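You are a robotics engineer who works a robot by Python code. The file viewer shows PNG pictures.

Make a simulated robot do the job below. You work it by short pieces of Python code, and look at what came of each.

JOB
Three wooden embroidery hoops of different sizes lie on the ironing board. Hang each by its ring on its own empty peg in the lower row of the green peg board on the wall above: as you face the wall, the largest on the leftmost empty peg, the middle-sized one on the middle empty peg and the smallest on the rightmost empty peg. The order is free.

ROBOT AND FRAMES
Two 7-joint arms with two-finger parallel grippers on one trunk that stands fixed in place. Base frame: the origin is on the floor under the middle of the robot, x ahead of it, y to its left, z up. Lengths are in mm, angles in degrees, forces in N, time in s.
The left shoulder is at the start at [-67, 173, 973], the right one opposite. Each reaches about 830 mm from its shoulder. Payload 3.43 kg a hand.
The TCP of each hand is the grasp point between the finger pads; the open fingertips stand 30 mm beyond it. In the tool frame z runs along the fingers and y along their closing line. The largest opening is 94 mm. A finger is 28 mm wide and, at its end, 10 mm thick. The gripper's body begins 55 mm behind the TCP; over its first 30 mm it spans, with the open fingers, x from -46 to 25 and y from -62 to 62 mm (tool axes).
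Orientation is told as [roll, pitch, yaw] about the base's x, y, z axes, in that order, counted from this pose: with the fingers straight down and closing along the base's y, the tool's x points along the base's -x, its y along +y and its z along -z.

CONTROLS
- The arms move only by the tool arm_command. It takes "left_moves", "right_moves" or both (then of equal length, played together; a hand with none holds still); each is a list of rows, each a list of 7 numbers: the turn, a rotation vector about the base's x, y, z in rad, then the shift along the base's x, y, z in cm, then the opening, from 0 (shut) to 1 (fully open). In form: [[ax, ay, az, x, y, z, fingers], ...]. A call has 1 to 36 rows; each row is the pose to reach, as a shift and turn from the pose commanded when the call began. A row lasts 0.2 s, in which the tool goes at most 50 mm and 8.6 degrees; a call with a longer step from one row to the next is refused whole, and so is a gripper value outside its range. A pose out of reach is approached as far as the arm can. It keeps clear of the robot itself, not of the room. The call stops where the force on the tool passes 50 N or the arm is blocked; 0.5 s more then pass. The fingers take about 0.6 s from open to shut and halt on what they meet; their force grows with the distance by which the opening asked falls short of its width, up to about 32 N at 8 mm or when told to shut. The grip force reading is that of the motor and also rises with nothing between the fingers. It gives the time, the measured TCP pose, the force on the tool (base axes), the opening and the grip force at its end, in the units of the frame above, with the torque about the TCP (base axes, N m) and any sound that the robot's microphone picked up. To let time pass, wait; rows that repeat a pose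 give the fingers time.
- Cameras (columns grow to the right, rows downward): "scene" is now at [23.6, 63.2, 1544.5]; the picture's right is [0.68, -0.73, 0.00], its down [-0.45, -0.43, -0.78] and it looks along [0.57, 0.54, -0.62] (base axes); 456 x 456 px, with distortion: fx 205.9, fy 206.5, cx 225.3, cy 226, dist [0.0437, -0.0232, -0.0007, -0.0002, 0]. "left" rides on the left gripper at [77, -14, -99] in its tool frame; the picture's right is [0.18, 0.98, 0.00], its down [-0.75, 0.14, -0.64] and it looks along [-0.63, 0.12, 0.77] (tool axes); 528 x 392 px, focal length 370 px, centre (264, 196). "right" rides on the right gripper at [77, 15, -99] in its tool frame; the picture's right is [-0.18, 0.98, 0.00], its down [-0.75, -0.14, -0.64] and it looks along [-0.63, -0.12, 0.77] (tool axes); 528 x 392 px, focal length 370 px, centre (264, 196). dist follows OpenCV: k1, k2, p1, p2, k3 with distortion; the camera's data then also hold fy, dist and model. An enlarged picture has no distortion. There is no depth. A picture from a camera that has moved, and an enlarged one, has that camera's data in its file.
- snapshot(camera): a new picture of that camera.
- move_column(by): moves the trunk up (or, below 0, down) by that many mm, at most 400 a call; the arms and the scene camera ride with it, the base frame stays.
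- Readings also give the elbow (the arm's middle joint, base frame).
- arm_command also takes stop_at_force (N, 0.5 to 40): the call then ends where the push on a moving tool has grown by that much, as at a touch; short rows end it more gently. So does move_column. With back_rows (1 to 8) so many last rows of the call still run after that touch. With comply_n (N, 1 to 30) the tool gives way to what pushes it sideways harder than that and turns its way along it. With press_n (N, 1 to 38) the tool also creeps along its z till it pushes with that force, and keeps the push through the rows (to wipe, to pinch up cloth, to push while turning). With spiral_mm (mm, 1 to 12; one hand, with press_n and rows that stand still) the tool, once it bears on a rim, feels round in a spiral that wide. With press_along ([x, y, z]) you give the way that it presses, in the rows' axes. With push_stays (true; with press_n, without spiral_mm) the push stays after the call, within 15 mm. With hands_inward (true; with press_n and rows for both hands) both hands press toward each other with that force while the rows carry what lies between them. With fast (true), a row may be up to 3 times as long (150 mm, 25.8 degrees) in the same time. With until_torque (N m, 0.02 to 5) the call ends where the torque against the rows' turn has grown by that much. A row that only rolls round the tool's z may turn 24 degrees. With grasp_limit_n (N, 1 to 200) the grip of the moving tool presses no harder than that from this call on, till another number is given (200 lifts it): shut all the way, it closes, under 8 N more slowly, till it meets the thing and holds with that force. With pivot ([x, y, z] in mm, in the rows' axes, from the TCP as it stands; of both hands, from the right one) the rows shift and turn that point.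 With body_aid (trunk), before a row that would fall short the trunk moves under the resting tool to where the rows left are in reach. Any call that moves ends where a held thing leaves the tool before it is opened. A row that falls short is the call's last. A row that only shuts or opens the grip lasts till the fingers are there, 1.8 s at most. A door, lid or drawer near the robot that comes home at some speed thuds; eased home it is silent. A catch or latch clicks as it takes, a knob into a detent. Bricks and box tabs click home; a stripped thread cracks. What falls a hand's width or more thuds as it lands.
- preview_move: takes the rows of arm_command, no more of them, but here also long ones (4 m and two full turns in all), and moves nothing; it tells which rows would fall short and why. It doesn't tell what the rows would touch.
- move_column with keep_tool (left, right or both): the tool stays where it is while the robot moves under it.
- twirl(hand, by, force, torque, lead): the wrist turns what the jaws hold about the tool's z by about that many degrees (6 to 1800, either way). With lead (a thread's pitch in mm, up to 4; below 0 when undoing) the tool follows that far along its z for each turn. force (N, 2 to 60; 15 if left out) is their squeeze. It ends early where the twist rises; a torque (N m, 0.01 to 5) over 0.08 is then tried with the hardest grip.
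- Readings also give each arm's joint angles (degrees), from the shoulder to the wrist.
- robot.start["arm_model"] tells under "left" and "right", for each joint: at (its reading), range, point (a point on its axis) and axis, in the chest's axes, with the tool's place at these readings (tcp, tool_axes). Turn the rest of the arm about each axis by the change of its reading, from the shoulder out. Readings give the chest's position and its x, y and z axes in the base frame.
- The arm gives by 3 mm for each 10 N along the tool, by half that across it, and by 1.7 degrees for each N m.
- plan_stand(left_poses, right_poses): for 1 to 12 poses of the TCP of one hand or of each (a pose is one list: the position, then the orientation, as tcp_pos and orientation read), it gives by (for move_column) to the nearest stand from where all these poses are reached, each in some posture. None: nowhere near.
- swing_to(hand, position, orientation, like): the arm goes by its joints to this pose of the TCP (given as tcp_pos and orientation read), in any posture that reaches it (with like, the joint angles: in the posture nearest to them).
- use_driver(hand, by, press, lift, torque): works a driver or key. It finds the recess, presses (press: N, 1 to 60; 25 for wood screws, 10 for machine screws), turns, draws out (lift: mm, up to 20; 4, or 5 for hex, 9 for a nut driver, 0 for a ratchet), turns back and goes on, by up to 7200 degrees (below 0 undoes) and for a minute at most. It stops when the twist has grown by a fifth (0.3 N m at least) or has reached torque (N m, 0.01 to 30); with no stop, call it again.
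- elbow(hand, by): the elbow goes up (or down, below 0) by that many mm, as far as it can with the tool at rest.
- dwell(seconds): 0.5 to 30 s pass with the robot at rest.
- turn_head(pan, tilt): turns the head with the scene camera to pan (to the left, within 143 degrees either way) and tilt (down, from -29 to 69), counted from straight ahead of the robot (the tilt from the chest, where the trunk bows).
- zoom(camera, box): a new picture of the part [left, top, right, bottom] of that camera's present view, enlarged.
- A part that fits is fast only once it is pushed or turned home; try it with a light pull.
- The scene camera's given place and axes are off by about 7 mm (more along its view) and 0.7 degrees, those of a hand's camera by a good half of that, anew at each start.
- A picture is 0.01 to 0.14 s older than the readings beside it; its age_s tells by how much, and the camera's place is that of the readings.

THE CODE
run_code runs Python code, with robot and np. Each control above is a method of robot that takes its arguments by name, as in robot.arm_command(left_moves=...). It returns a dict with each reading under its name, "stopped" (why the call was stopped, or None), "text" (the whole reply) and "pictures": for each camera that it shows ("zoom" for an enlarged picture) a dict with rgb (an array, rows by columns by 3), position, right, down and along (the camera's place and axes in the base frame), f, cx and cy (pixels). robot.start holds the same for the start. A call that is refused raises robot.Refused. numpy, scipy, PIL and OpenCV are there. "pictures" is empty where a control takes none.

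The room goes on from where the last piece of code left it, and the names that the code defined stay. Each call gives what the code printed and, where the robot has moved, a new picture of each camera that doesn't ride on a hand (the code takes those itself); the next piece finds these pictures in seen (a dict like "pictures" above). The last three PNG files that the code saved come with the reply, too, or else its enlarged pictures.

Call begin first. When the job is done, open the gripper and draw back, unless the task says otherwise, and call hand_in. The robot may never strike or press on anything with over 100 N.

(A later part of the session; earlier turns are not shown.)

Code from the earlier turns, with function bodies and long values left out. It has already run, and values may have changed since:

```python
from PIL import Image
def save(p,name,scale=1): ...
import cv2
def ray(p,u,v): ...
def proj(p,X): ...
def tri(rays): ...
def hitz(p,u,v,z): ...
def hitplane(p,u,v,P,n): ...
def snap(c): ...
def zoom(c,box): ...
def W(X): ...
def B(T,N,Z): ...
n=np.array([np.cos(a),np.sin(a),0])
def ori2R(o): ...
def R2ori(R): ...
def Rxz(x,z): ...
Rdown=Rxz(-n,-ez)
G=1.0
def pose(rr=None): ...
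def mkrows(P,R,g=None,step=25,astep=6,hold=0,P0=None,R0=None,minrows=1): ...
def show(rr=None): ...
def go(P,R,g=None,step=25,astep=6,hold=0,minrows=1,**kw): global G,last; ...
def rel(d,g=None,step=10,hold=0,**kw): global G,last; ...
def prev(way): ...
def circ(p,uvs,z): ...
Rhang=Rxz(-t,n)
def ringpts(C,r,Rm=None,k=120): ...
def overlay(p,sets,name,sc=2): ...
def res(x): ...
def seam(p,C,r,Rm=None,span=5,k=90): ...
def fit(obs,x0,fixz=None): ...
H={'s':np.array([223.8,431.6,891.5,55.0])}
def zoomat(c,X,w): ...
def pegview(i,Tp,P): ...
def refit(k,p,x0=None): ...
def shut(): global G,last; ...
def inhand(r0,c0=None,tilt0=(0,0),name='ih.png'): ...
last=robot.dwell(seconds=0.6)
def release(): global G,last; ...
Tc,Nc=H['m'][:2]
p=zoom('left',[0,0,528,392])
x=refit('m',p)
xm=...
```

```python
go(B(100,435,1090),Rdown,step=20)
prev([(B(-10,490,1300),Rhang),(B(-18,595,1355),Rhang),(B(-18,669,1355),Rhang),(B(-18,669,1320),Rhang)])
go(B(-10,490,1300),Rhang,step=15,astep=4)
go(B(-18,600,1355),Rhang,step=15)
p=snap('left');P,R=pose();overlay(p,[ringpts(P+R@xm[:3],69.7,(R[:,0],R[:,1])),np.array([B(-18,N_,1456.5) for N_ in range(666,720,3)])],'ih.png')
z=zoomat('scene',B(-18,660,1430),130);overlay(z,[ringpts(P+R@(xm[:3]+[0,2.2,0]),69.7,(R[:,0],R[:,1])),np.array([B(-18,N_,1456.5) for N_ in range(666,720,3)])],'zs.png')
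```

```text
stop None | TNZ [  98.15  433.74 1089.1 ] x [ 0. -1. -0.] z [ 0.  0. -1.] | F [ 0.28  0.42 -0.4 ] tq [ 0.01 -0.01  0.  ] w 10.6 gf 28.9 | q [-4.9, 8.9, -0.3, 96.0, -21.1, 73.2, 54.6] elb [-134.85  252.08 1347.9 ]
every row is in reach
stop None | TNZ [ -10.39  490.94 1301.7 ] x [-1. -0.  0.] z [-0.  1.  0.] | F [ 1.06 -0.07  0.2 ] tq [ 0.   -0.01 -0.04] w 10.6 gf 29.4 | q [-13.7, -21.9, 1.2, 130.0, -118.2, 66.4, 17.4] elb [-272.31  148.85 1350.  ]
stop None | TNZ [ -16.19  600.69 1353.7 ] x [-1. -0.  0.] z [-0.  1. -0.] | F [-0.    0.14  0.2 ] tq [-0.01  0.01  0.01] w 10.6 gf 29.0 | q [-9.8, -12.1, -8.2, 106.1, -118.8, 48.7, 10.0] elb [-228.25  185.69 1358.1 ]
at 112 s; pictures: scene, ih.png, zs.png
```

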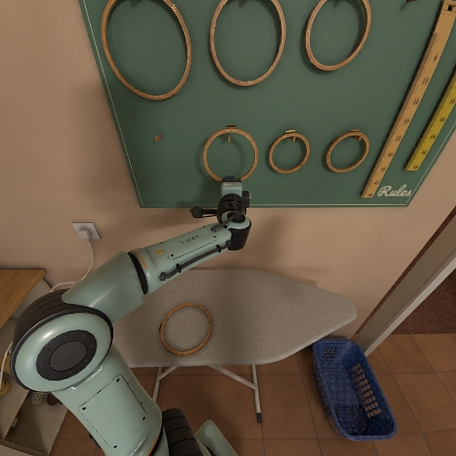

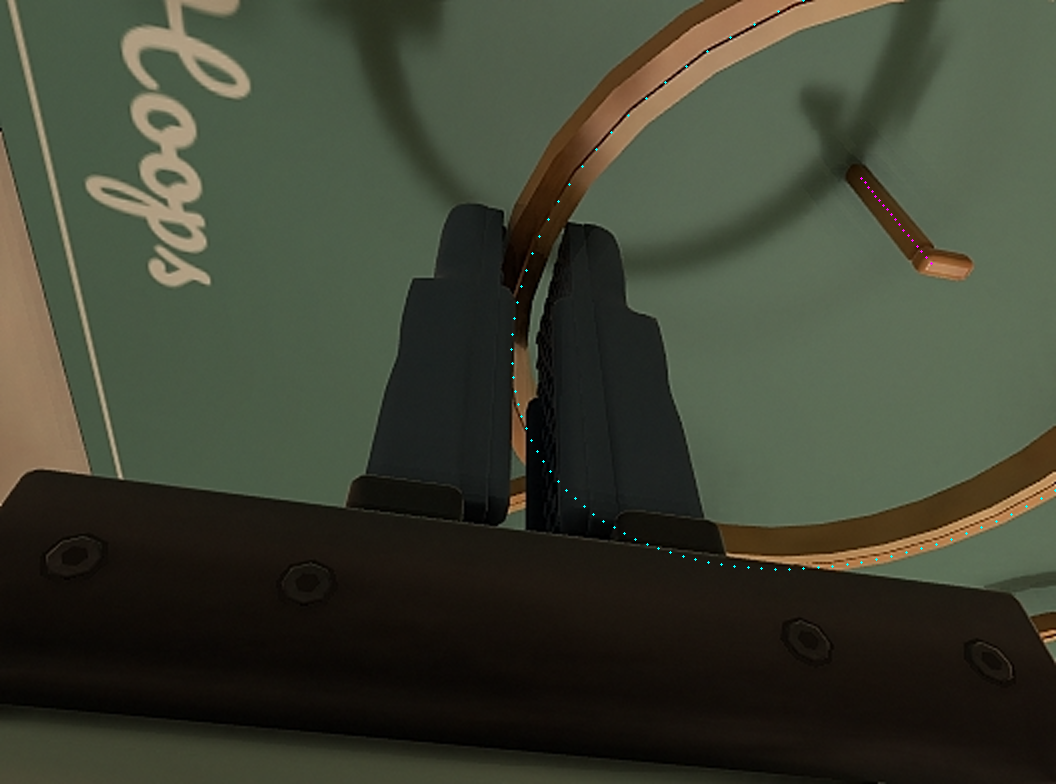

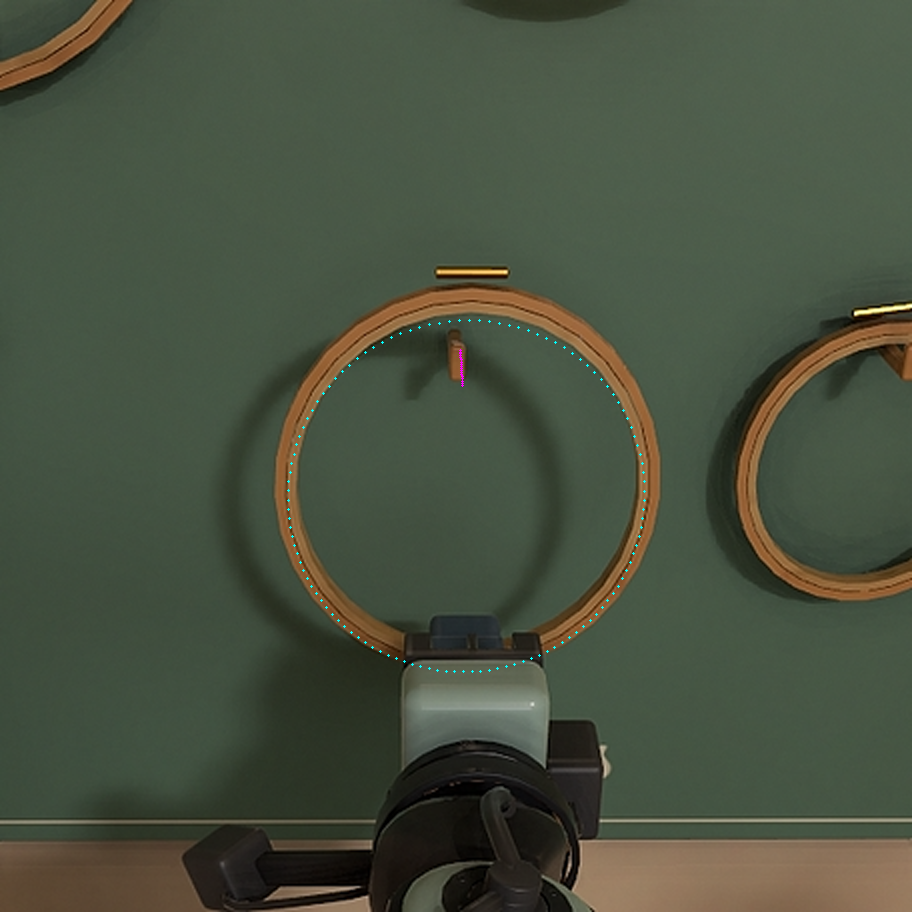

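```python
r_=go(B(-19,669,1355),Rhang,step=5,stop_at_force=4)
if r_['stopped'] is None:
    go(B(-19,669,1333),Rhang,step=4,stop_at_force=4)
    rel([0,0,-16],step=1.0,stop_at_force=2.5)
    last=robot.dwell(seconds=0.6);show()
save(snap('left'),'ih.png',2)
save(zoomat('scene',B(-18,680,1410),100),'zs.png',2)
```

```text
stop None | TNZ [ -19.02  667.01 1355.9 ] x [-1. -0.  0.] z [-0.  1.  0.] | F [-0.64 -0.07  0.4 ] tq [-0.01 -0.   -0.02] w 10.6 gf 29.5 | q [-6.1, -3.1, -14.0, 93.1, -119.1, 38.2, 11.3] elb [-195.09  216.73 1356.4 ]
stop None | TNZ [ -18.88  669.14 1331.7 ] x [-1. -0.  0.] z [-0.  1.  0.] | F [ 0.21  0.07 -0.9 ] tq [ 0.04  0.04 -0.01] w 10.6 gf 29.8 | q [-5.4, -2.5, -14.9, 96.7, -124.6, 39.0, 18.3] elb [-189.01  219.42 1357.7 ]
stop stopped in row 11 (left hand): the force on the tool changed by as much as was asked; the commanded pose now lies on the row's line, as far along as the tool got | TNZ [ -20.58  669.84 1325.  ] x [-1. -0.  0.] z [-0.  1.  0.] | F [-0.49 -0.07  1.1 ] tq [ 0.03 -0.03 -0.02] w 10.6 gf 29.4 | q [-5.1, -2.4, -15.2, 97.9, -126.5, 39.4, 20.7] elb [-189.01  219.42 1357.7 ]
stop None | TNZ [ -20.58  669.84 1325.1 ] x [-1. -0.  0.] z [-0.  1.  0.] | F [ 0.   -0.28  0.  ] tq [0.02 0.01 0.04] w 10.6 gf 30.1 | q [-5.1, -2.4, -15.2, 97.9, -126.4, 39.4, 20.6] elb [-189.01  219.42 1357.7 ]
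at 120 s; pictures: scene, ih.png, zs.png
```

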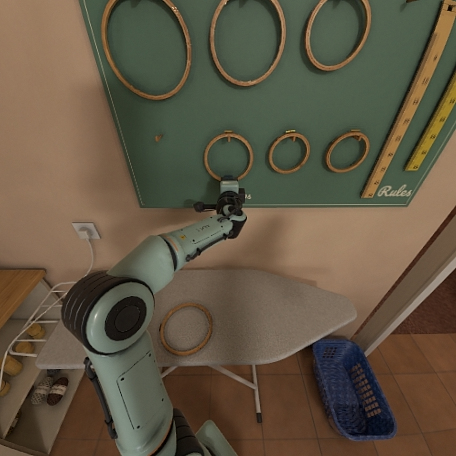

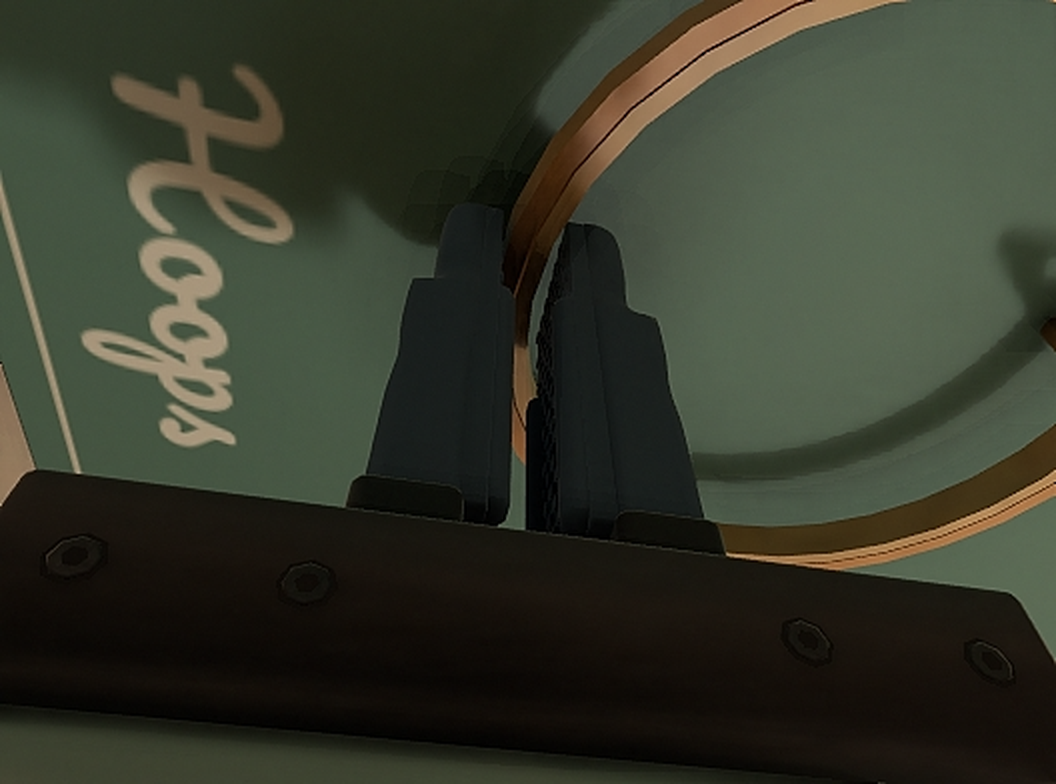

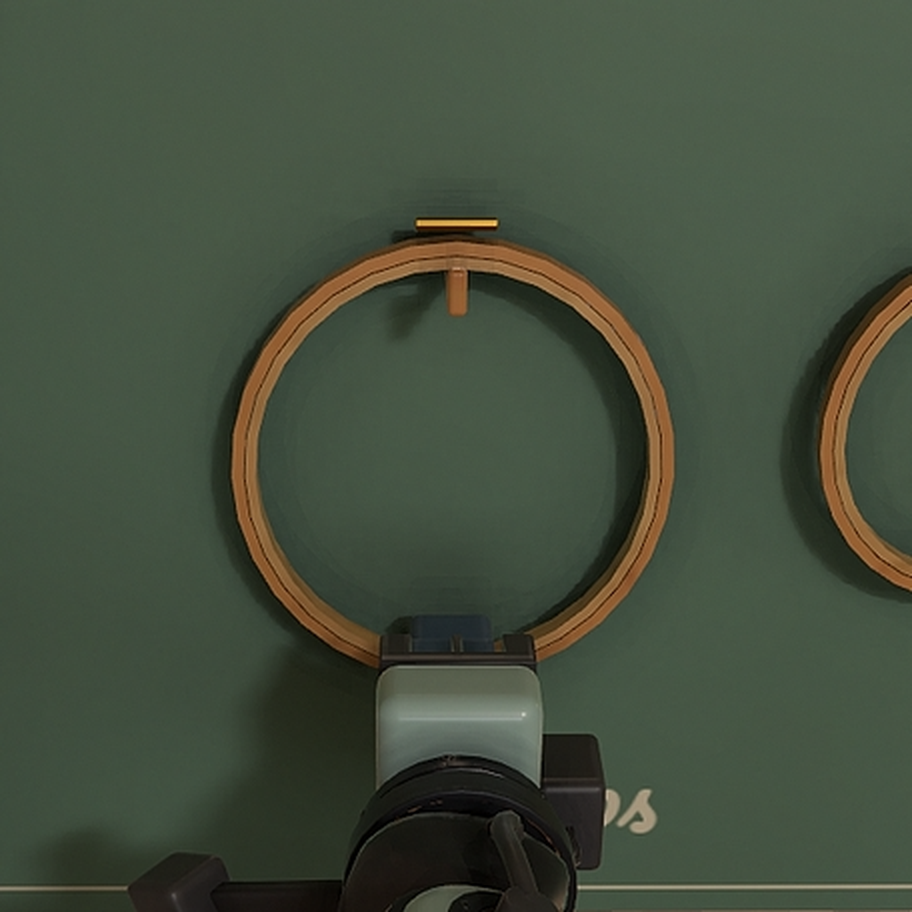

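```python
release()
rel(-25*n,step=4)
rel(-90*n,step=15)
save(zoomat('scene',B(40,680,1410),150),'zs.png',2)
save(snap('left'),'ih2.png',2)
prev([(B(-20,500,1300),Rhang),(B(-80,430,1090),Rdown),(B(-83,430,909),Rdown),(B(-90,435,1090),Rdown),(B(-200,520,1290),Rhang),(B(-220,600,1325),Rhang),(B(-220,669,1325),Rhang),(B(-220,669,1290),Rhang),(B(-220,560,1290),Rhang)])
```

```text
stop None | TNZ [ -20.15  669.84 1325.3 ] x [-1.    0.01  0.  ] z [ 0.01  1.   -0.01] | F [-0.85  0.57 -0.7 ] tq [ 0.03  0.01 -0.03] w 31.8 gf 0.1 | q [-5.1, -2.5, -15.1, 97.8, -125.9, 38.8, 20.1] elb [-195.02  220.76 1359.1 ]
stop None | TNZ [ -19.37  644.17 1323.5 ] x [-1.    0.01  0.  ] z [ 0.01  1.   -0.01] | F [-0.28 -0.28  0.9 ] tq [-0.    0.03 -0.03] w 31.8 gf 0.2 | q [-6.3, -6.1, -13.3, 102.8, -125.7, 42.4, 19.2] elb [-206.33  208.74 1360.1 ]
stop None | TNZ [ -20.22  554.51 1323.9 ] x [-1.    0.01  0.  ] z [ 0.01  1.   -0.01] | F [-0.49 -0.35  0.4 ] tq [-0.01 -0.01  0.02] w 31.8 gf 0.1 | q [-9.8, -17.7, -4.8, 118.3, -121.0, 54.6, 15.0] elb [-256.96  162.35 1354.9 ]
every row is in reach
at 126 s; pictures: scene, zs.png, ih2.png
```

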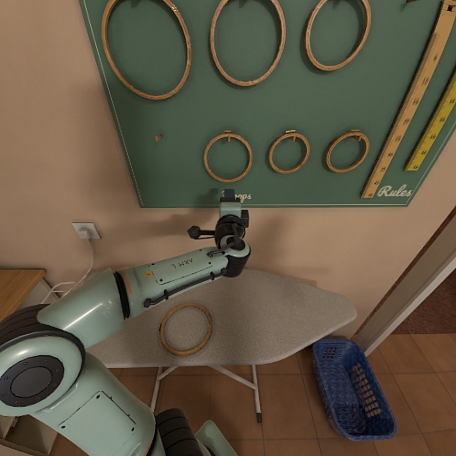

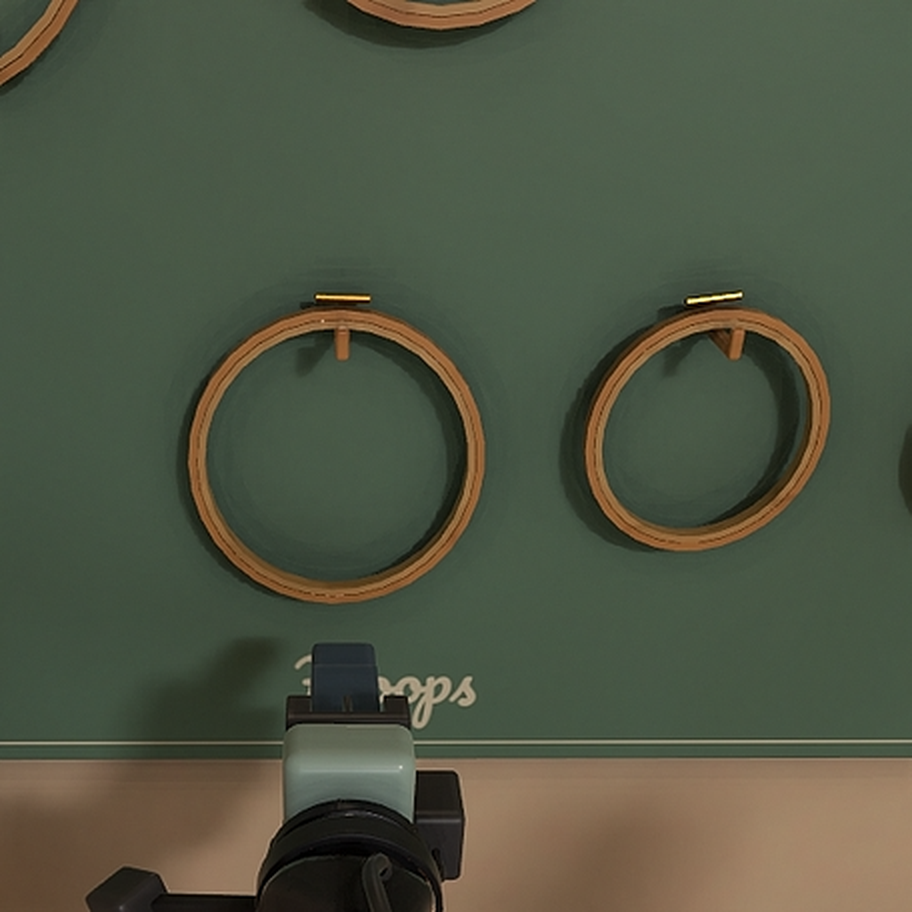

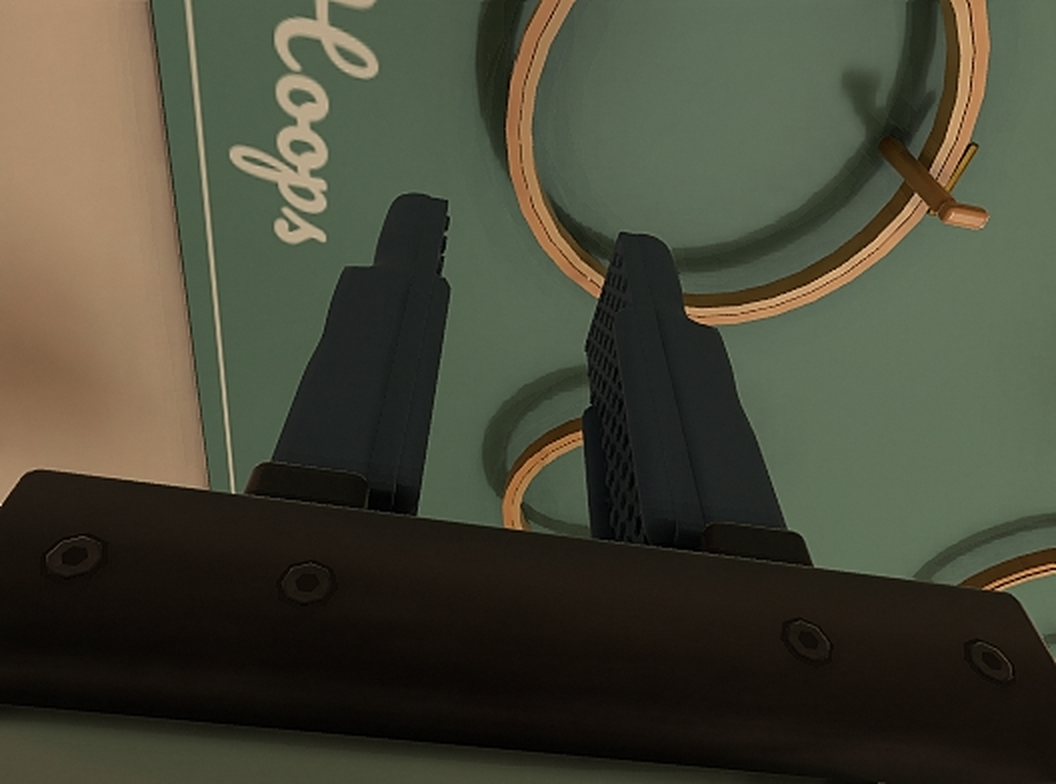

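```python
go(B(-20,505,1300),Rhang,0.42)
Tc,Nc=H['l'][:2]
go(B(Tc+85,Nc,1090),Rdown,0.42,astep=5)
go(B(Tc+83,Nc,975),Rdown,0.42,step=20)
p=zoom('left',[0,0,528,392]);x=refit('l',p)
go(B(Tc+83,Nc,932),Rdown,0.42,step=10)
p=zoom('left',[0,0,528,392]);x=refit('l',p);overlay(p,[ringpts(B(*H['l'][:3]),85)],'lg.png')
```

```text
stop None | TNZ [ -19.45  504.8  1300.9 ] x [-1.   -0.   -0.01] z [-0.    1.    0.01] | F [ 0.57 -0.71  0.2 ] tq [0.02 0.01 0.01] w 39.8 gf 0.0 | q [-11.1, -22.1, -0.2, 129.3, -120.6, 63.0, 19.1] elb [-272.59  148.99 1354.2 ]
stop None | TNZ [ -80.26  430.84 1090.  ] x [-0.01 -1.   -0.  ] z [ 0.  0. -1.] | F [-0.14 -0.71 -0.2 ] tq [-0.01 -0.    0.02] w 39.8 gf 0.1 | q [-4.2, -12.9, -19.3, 112.6, -23.8, 71.3, 35.0] elb [-237.87  178.33 1357.6 ]
stop None | TNZ [-83.37 427.3  974.4 ] x [ 0.   -1.    0.01] z [-0.   -0.01 -1.  ] | F [-0.42  0.28  0.4 ] tq [-0.    0.01 -0.01] w 39.8 gf 0.2 | q [0.0, -3.7, -25.7, 125.2, -23.9, 48.2, 33.3] elb [-205.27  219.56 1353.2 ]
refit l [-164.82  429.82  891.5    84.55] 0.2 33
stop None | TNZ [-84.99 429.92 932.6 ] x [ 0.   -1.   -0.01] z [ 0.01  0.01 -1.  ] | F [-0.42 -0.14 -0.6 ] tq [-0.01 -0.02 -0.03] w 39.8 gf 0.2 | q [2.1, 2.1, -27.8, 128.1, -23.0, 37.8, 31.1] elb [-183.    243.53 1350.1 ]
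refit l [-165.74  429.74  891.5    83.96] 0.15 23
at 136 s; pictures: scene, lg.png
```

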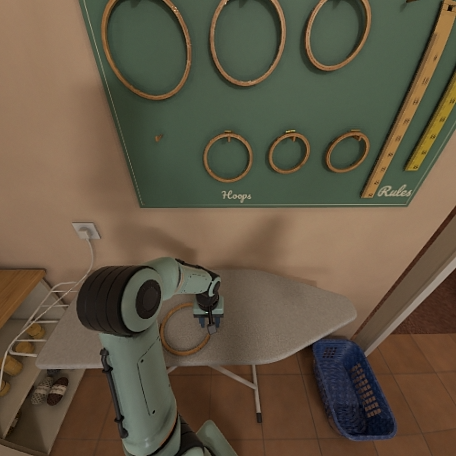

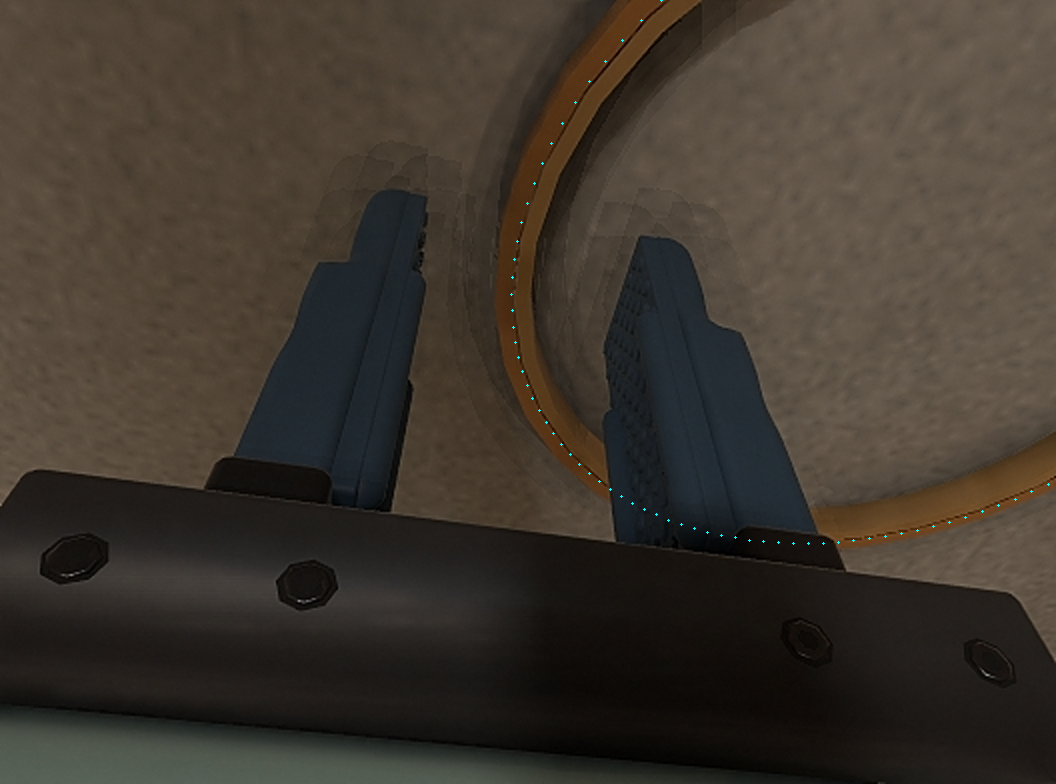

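```python
go(B(-83.5,429.5,916),Rdown,0.42,step=4,stop_at_force=3)
rel([0,0,-12],step=1.0,stop_at_force=3)
p=zoom('left',[0,0,528,392]);x=refit('l',p);save(p,'lh.png',2)
if x is not None and pose()[0][2]<911.5:
    rel([0,0,0.8],hold=1)
    shut()
    rel([0,0,40],step=8)
    xl=inhand(84.7,[0,82,20])
```

```text
stop None | TNZ [-81.81 429.14 916.9 ] x [-0. -1.  0.] z [-0.  0. -1.] | F [ 1.13 -0.14  0.  ] tq [ 0.01  0.   -0.01] w 39.8 gf 0.1 | q [2.6, 5.1, -28.0, 128.5, -22.6, 35.0, 31.0] elb [-172.18  254.63 1346.3 ]
stop stopped in row 9 (left hand): the force on the tool changed by as much as was asked; the commanded pose now lies on the row's line, as far along as the tool got | TNZ [-81.81 429.71 910.6 ] x [-0. -1.  0.] z [-0.  0. -1.] | F [-0.14 -0.28  0.1 ] tq [ 0.02  0.01 -0.01] w 39.8 gf 0.1 | q [3.1, 6.2, -28.2, 128.7, -22.1, 33.6, 30.4] elb [-169.63  257.03 1343.6 ]
refit l [-163.89  428.99  891.5    83.02] 0.15 19
stop None | TNZ [-81.88 430.06 910.6 ] x [-0. -1. -0.] z [-0.  0. -1.] | F [ 0.   -0.14  0.3 ] tq [ 0.01 -0.01 -0.01] w 39.8 gf 0.0 | q [3.0, 6.1, -28.1, 128.7, -22.2, 33.8, 30.6] elb [-170.13  256.96 1343.2 ]
stop None | TNZ [-81.95 429.85 910.4 ] x [-0.01 -1.    0.01] z [-0.   -0.01 -1.  ] | F [-0.35 -0.49  0.9 ] tq [-0.03 -0.   -0.03] w 10.8 gf 28.6 | q [3.2, 6.3, -28.1, 128.4, -21.6, 34.2, 29.9] elb [-167.51  257.46 1345.6 ]
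stop None | TNZ [-81.95 429.71 950.8 ] x [-0.01 -1.    0.01] z [-0.   -0.01 -1.  ] | F [-0.78  0.92  0.4 ] tq [ 0.01 -0.04  0.  ] w 10.8 gf 29.5 | q [1.1, 0.0, -26.7, 126.4, -23.1, 42.9, 31.8] elb [-191.27  235.82 1351.5 ]
in hand [ 0.75 81.43 19.7   0.66 -0.15] sd 0.29 32 grip pt [ 0.75 -3.27 18.72] top [  0.75 166.12  20.67]
at 144 s; pictures: scene, lh.png, ih.png
```

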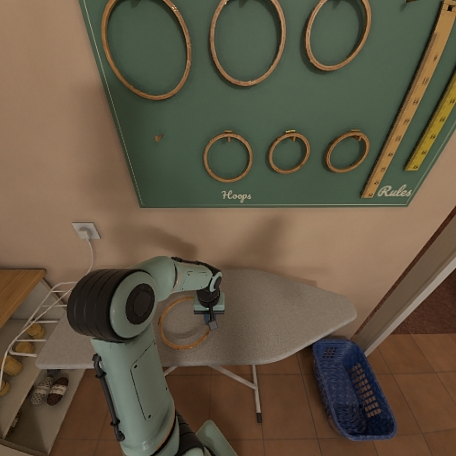

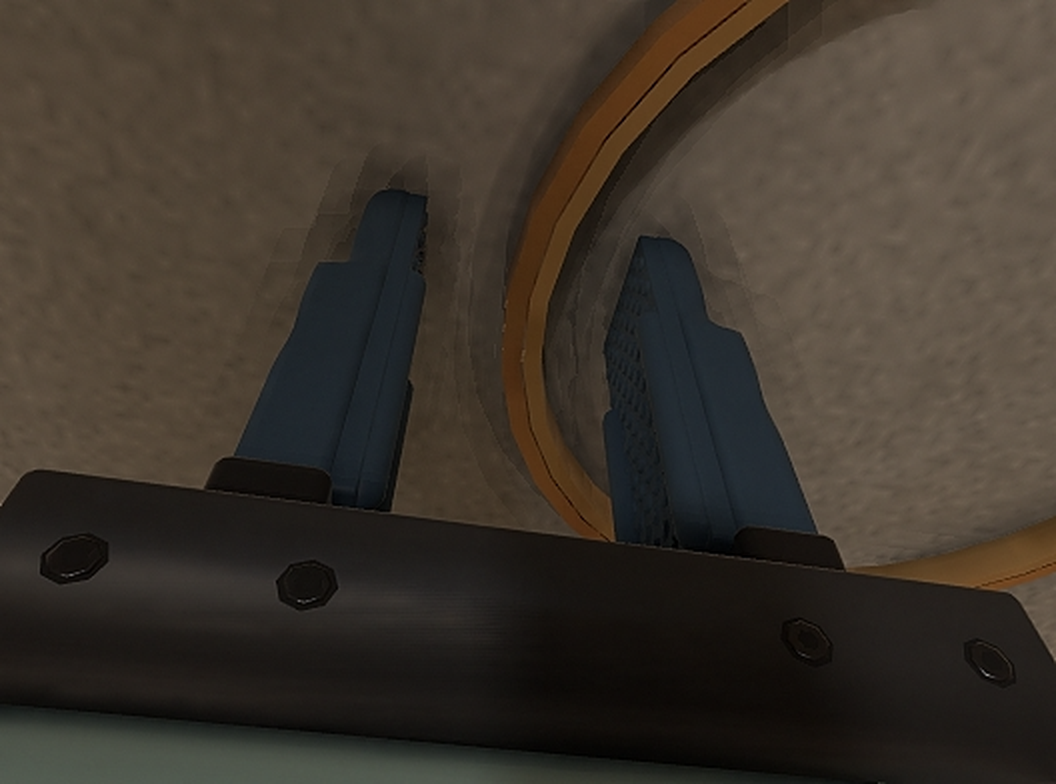

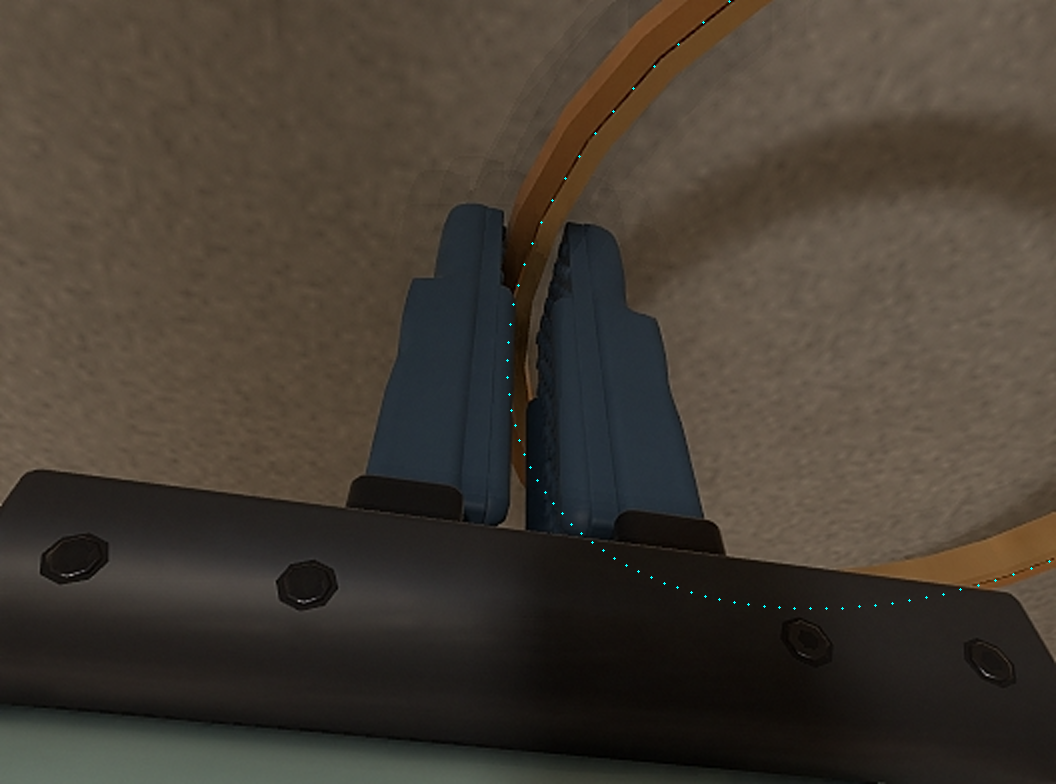

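```python
go(B(-90,435,1090),Rdown,step=20)
prev([(B(-190,530,1290),Rhang),(B(-220,600,1325),Rhang),(B(-220,669,1325),Rhang),(B(-220,669,1290),Rhang)])
go(B(-190,530,1290),Rhang,step=15,astep=4)
go(B(-220,600,1325),Rhang,step=15)
pegl=np.array([B(-219.5,N_,1456.5) for N_ in range(666,720,3)])
p=snap('left');P,R=pose();overlay(p,[ringpts(P+R@xl[:3],84.7,(R[:,0],R[:,1])),pegl],'ih.png')
z=zoomat('scene',B(-220,660,1420),130);overlay(z,[ringpts(P+R@(xl[:3]+[0,2.2,0]),84.7,(R[:,0],R[:,1])),pegl],'zs.png')
```

```text
stop None | TNZ [ -90.51  434.73 1091.  ] x [ 0.   -1.   -0.01] z [-0.    0.01 -1.  ] | F [ 0.   -0.42 -0.2 ] tq [ 0.01 -0.04  0.01] w 10.8 gf 28.7 | q [-2.0, -12.9, -19.2, 111.7, -23.3, 71.3, 33.1] elb [-237.94  183.07 1357.1 ]
every row is in reach
stop None | TNZ [-189.5   531.46 1288.8 ] x [-1. -0.  0.] z [-0.  1. -0.] | F [-0.42  0.71 -0.1 ] tq [0.   0.   0.01] w 10.8 gf 29.5 | q [-7.0, -42.7, -22.9, 131.4, -135.7, 36.8, 14.0] elb [-347.97   71.35 1300.8 ]
stop None | TNZ [-220.33  599.63 1325.2 ] x [-1. -0. -0.] z [-0.  1. -0.] | F [-0.    0.57  0.8 ] tq [ 0.   -0.01 -0.01] w 10.8 gf 28.6 | q [-10.2, -33.7, -31.9, 113.6, -134.8, 25.8, 11.3] elb [-329.3   115.19 1321.4 ]
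at 154 s; pictures: scene, ih.png, zs.png
```

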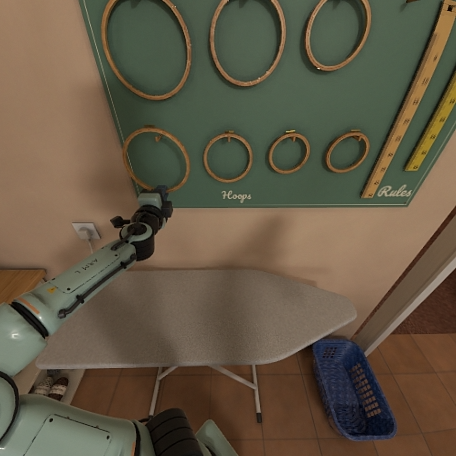

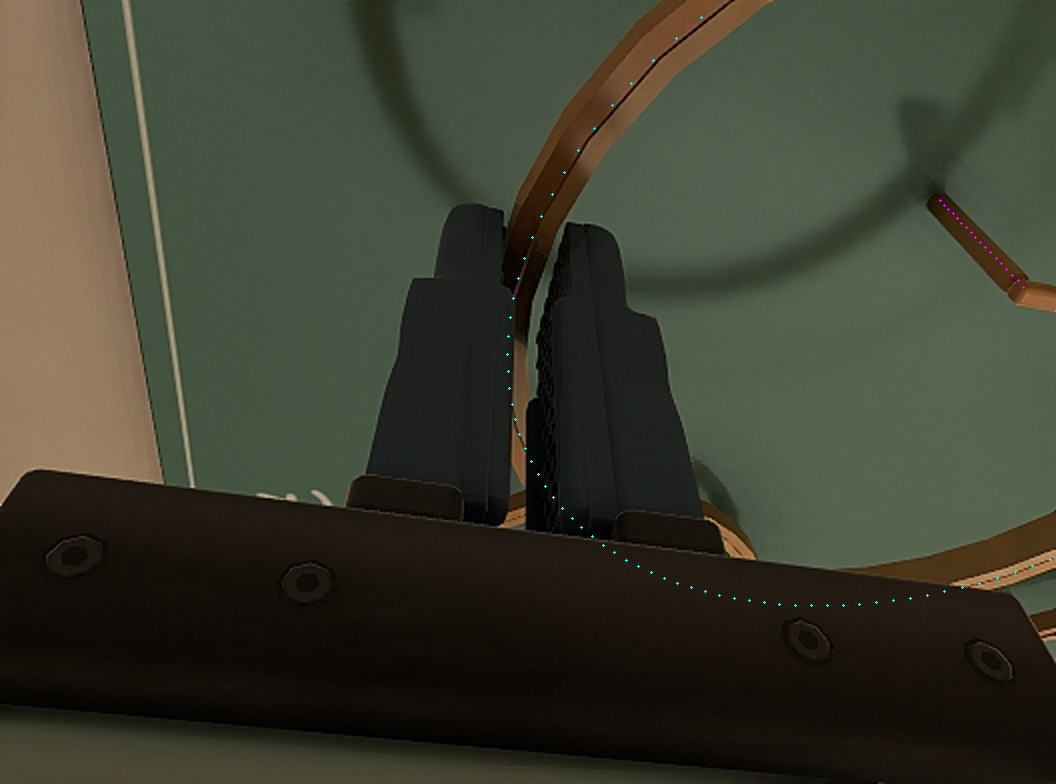

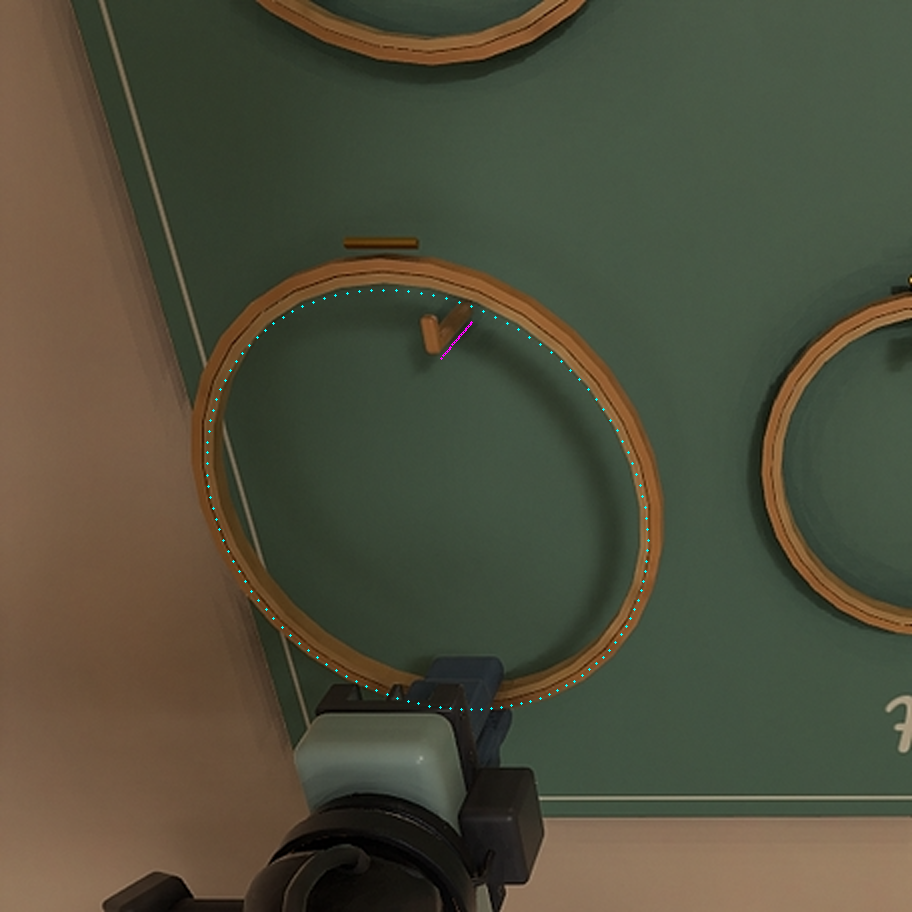

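```python
r_=go(B(-220.5,668,1325),Rhang,step=5,stop_at_force=4)
if r_['stopped'] is None:
    go(B(-220.5,668,1303),Rhang,step=4,stop_at_force=4)
    rel([0,0,-16],step=1.0,stop_at_force=2.5)
    last=robot.dwell(seconds=0.6);show()
save(snap('left'),'ih.png',2)
save(zoomat('scene',B(-220,680,1400),110),'zs.png',2)
```

```text
stop None | TNZ [-219.06  667.79 1324.9 ] x [-1. -0.  0.] z [-0.  1. -0.] | F [-0.    0.99  0.1 ] tq [-0.01  0.01 -0.01] w 10.8 gf 29.7 | q [-22.5, -23.7, -47.3, 100.7, -140.3, 21.4, 17.6] elb [-304.34  175.65 1328.5 ]
stop None | TNZ [-220.97  667.86 1302.2 ] x [-1. -0. -0.] z [-0.  1. -0.] | F [-0.21  0.35 -1.2 ] tq [ 0.01 -0.01 -0.02] w 10.8 gf 29.2 | q [-27.9, -26.1, -51.8, 103.7, -146.1, 24.6, 20.6] elb [-317.    180.67 1318.1 ]
stop stopped in row 11 (left hand): the force on the tool changed by as much as was asked; the commanded pose now lies on the row's line, as far along as the tool got | TNZ [-222.39  668.29 1295.3 ] x [-1. -0.  0.] z [-0.  1. -0.] | F [ 0.21 -0.49 -0.4 ] tq [0.07 0.01 0.02] w 10.8 gf 29.5 | q [-29.7, -26.9, -53.3, 104.8, -148.0, 25.9, 21.4] elb [-323.43  184.27 1317.3 ]
stop None | TNZ [-222.31  668.36 1295.3 ] x [-1. -0.  0.] z [-0.  1. -0.] | F [-0.21  0.78  0.2 ] tq [ 0.04 -0.01  0.02] w 10.8 gf 29.6 | q [-29.5, -26.8, -53.2, 104.7, -147.9, 25.8, 21.4] elb [-321.03  183.42 1316.1 ]
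at 162 s; pictures: scene, ih.png, zs.png
```

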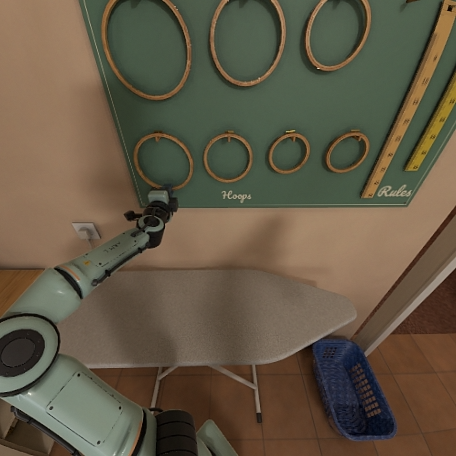

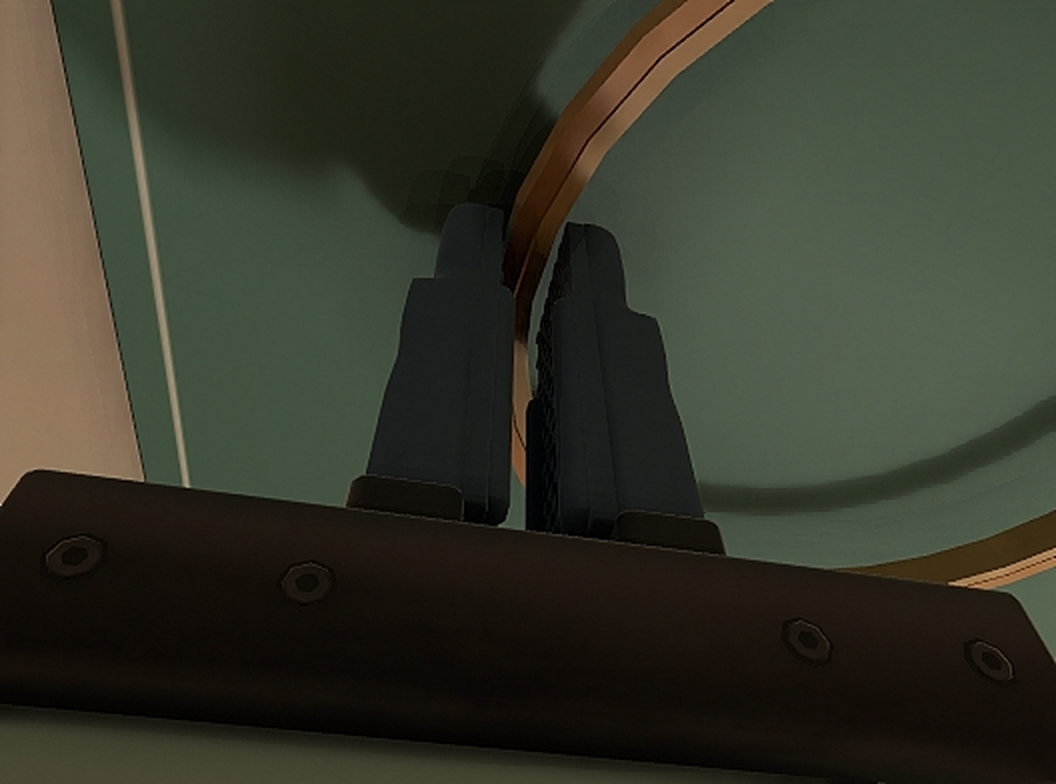

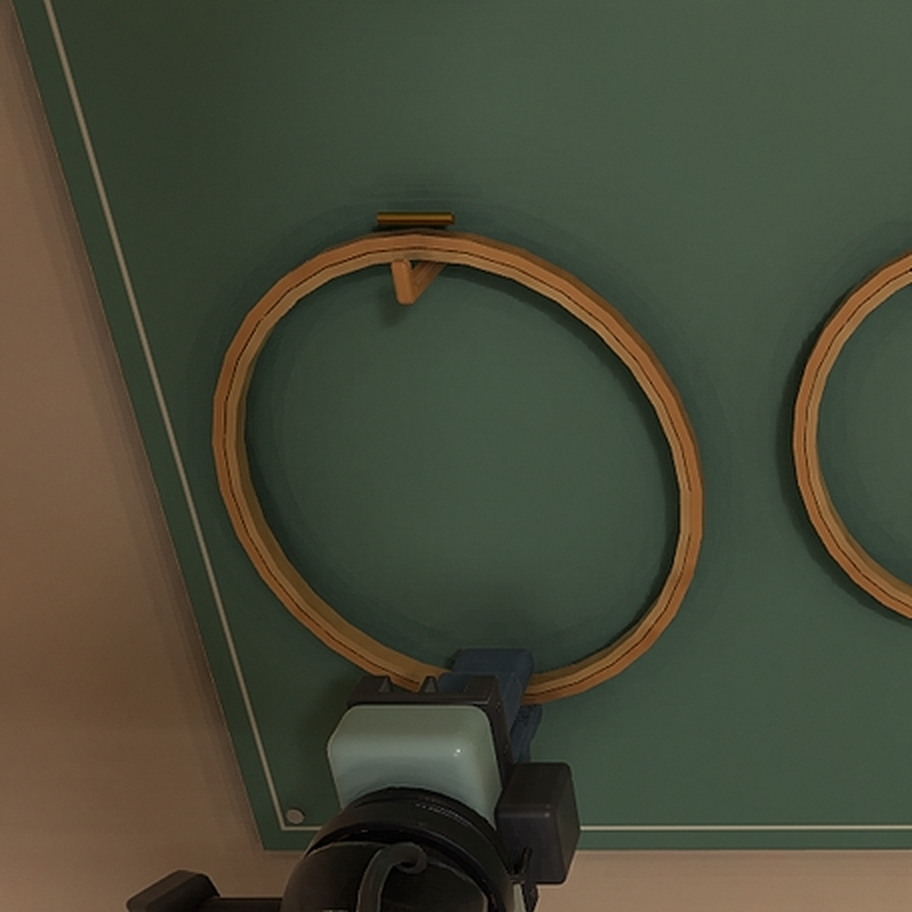

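```python
release()
rel(-25*n,step=4)
rel(-90*n,step=15)
save(snap('left'),'ih2.png',2)
prev([(B(-150,450,1200),Rdown)])
go(B(-170,520,1280),Rhang,1.0)
go(B(-100,400,1150),Rdown,1.0,astep=5)
last=robot.dwell(seconds=5);show()
A=zoom('scene',[115,40,385,310]);save(A,'zs.png',2)
last=robot.dwell(seconds=3)
A2=zoom('scene',[115,40,385,310])
d=np.abs(cv2.GaussianBlur(A['rgb'].astype(float),(0,0),1)-cv2.GaussianBlur(A2['rgb'].astype(float),(0,0),1)).max(2);print(d[130:270].max())
im=np.hstack([zoomat('scene',B(T_,690,1462),36)['rgb'] for T_ in (-220,-18,160)]);Image.fromarray(im).save('pegs.png')
```

```text
stop None | TNZ [-222.46  668.07 1295.4 ] x [-1.    0.01  0.  ] z [0.01 1.   0.  ] | F [-0.35 -0.64  0.8 ] tq [-0.01 -0.01  0.02] w 31.8 gf 0.0 | q [-29.8, -27.2, -53.3, 104.8, -148.3, 25.5, 21.3] elb [-325.2   185.62 1314.9 ]
stop None | TNZ [-222.74  641.35 1292.8 ] x [-1.    0.01  0.  ] z [0.01 1.   0.  ] | F [ 0.07 -0.35  0.4 ] tq [-0.    0.03  0.03] w 31.8 gf 0.1 | q [-24.3, -30.6, -46.8, 110.0, -146.5, 27.3, 19.0] elb [-332.69  161.57 1310.5 ]
stop None | TNZ [-221.68  552.04 1296.5 ] x [-1.    0.01  0.  ] z [0.01 1.   0.  ] | F [0.42 0.   0.4 ] tq [-0.02 -0.01  0.02] w 31.8 gf 0.1 | q [-8.9, -42.6, -29.2, 125.6, -138.3, 30.6, 12.2] elb [-354.9    78.98 1298.  ]
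every row is in reach
stop None | TNZ [-170.98  520.71 1278.9 ] x [-1.   -0.01 -0.01] z [-0.01  1.    0.  ] | F [ 0.49 -0.21 -0.4 ] tq [-0.02 -0.02  0.  ] w 93.7 gf 0.1 | q [-8.7, -42.2, -21.0, 135.0, -135.6, 42.3, 16.2] elb [-348.53   77.71 1303.4 ]
stop None | TNZ [ -99.42  401.21 1150.5 ] x [-0. -1. -0.] z [ 0.  0. -1.] | F [-0.21 -1.34 -0.6 ] tq [-0.01 -0.01 -0.02] w 93.7 gf 0.0 | q [-0.4, -20.4, -11.1, 109.1, -22.9, 83.1, 35.2] elb [-261.21  146.51 1358.4 ]
stop None | TNZ [ -99.42  401.07 1150.4 ] x [-0. -1. -0.] z [ 0.  0. -1.] | F [-0.35  0.07 -0.9 ] tq [0.01 0.   0.  ] w 93.7 gf 0.0 | q [-0.4, -20.4, -11.1, 109.2, -22.9, 83.1, 35.2] elb [-261.21  146.51 1358.4 ]
4.627497121785183
at 182 s; pictures: scene, ih2.png, zs.png, pegs.png
```

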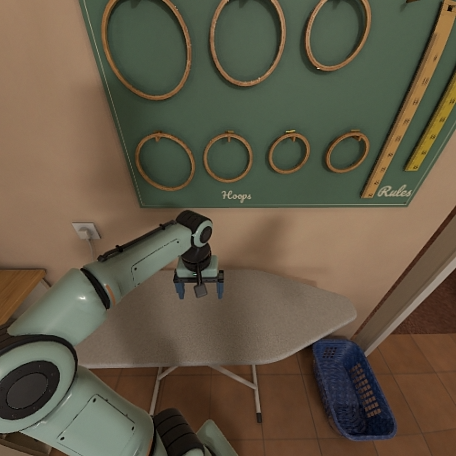

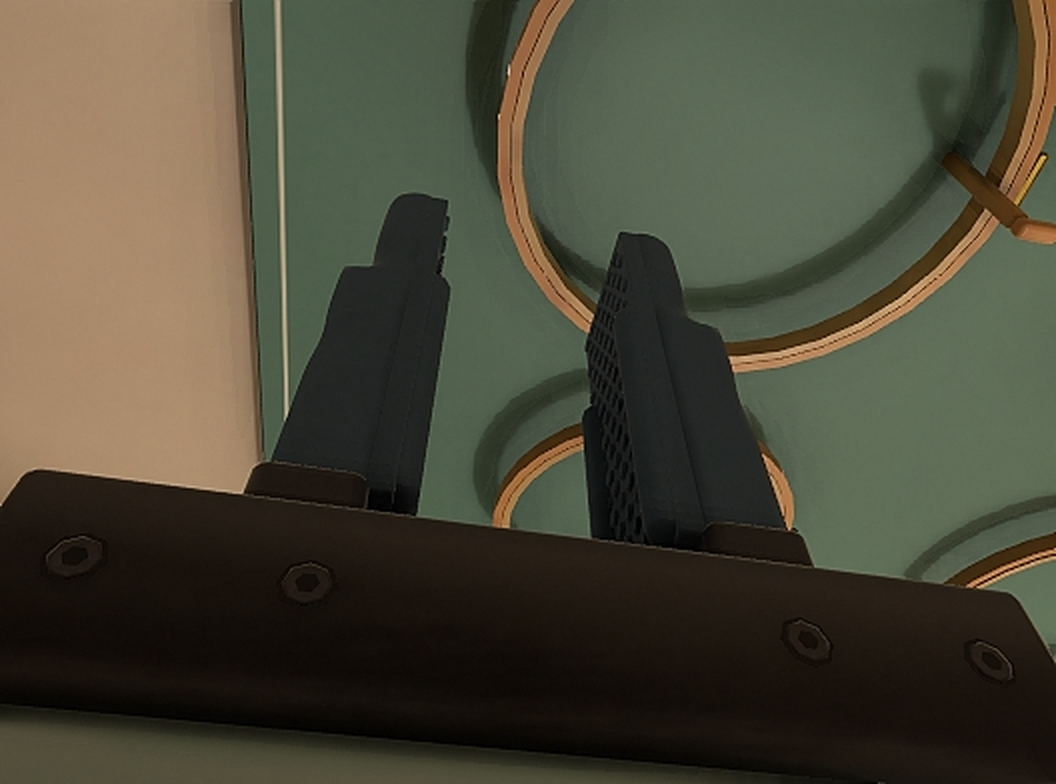

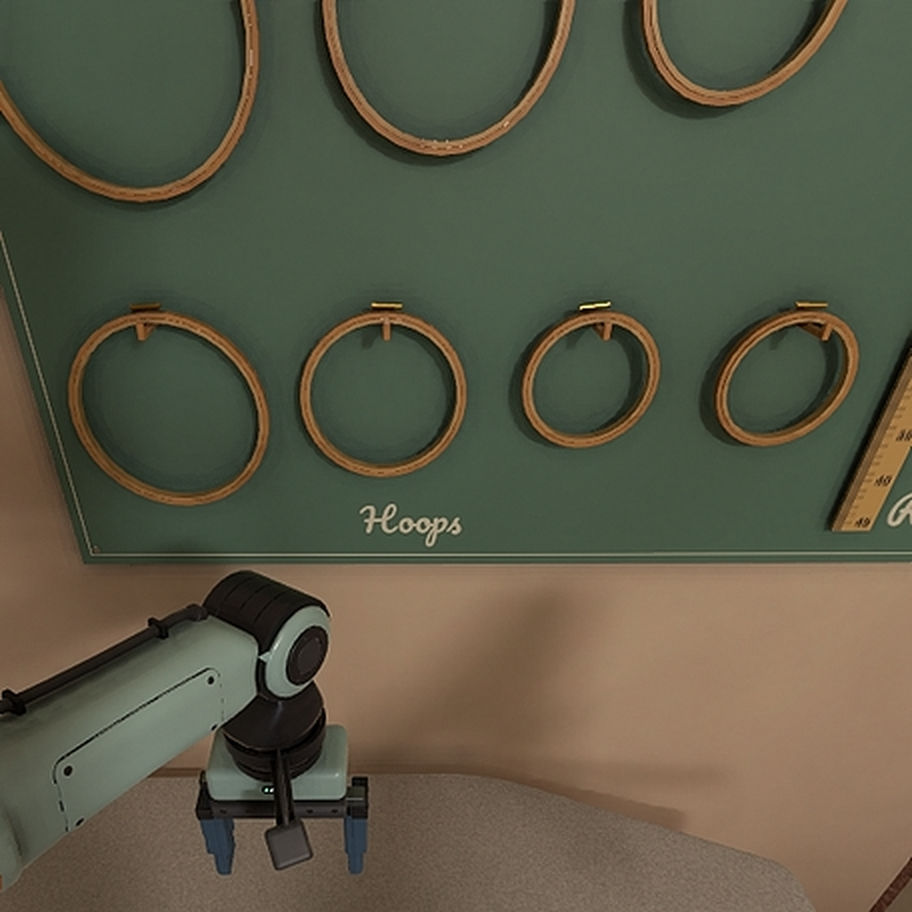

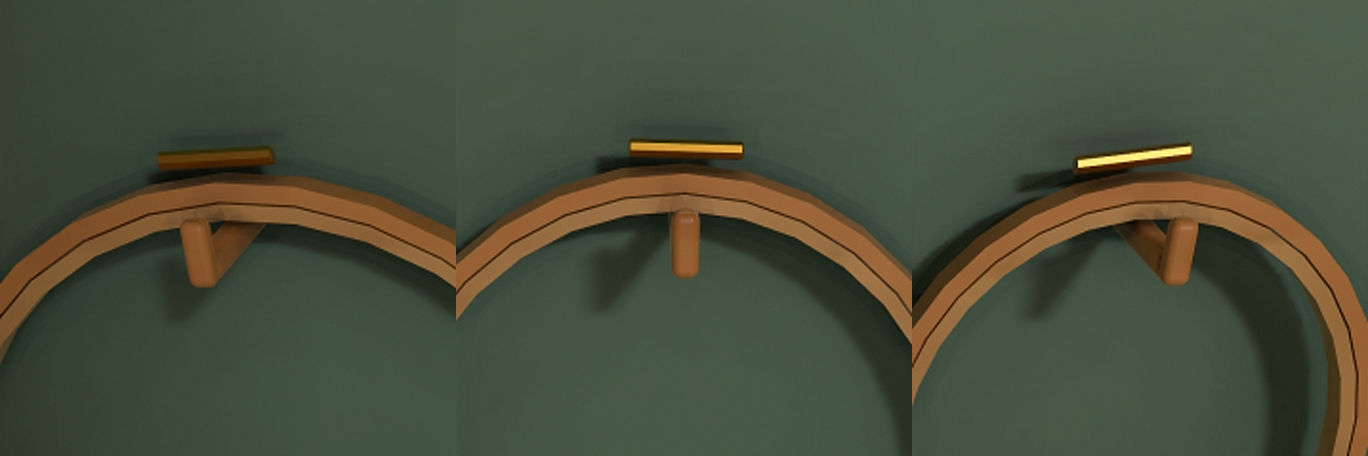

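Request:
hand_in()

```text
Handed in.
```

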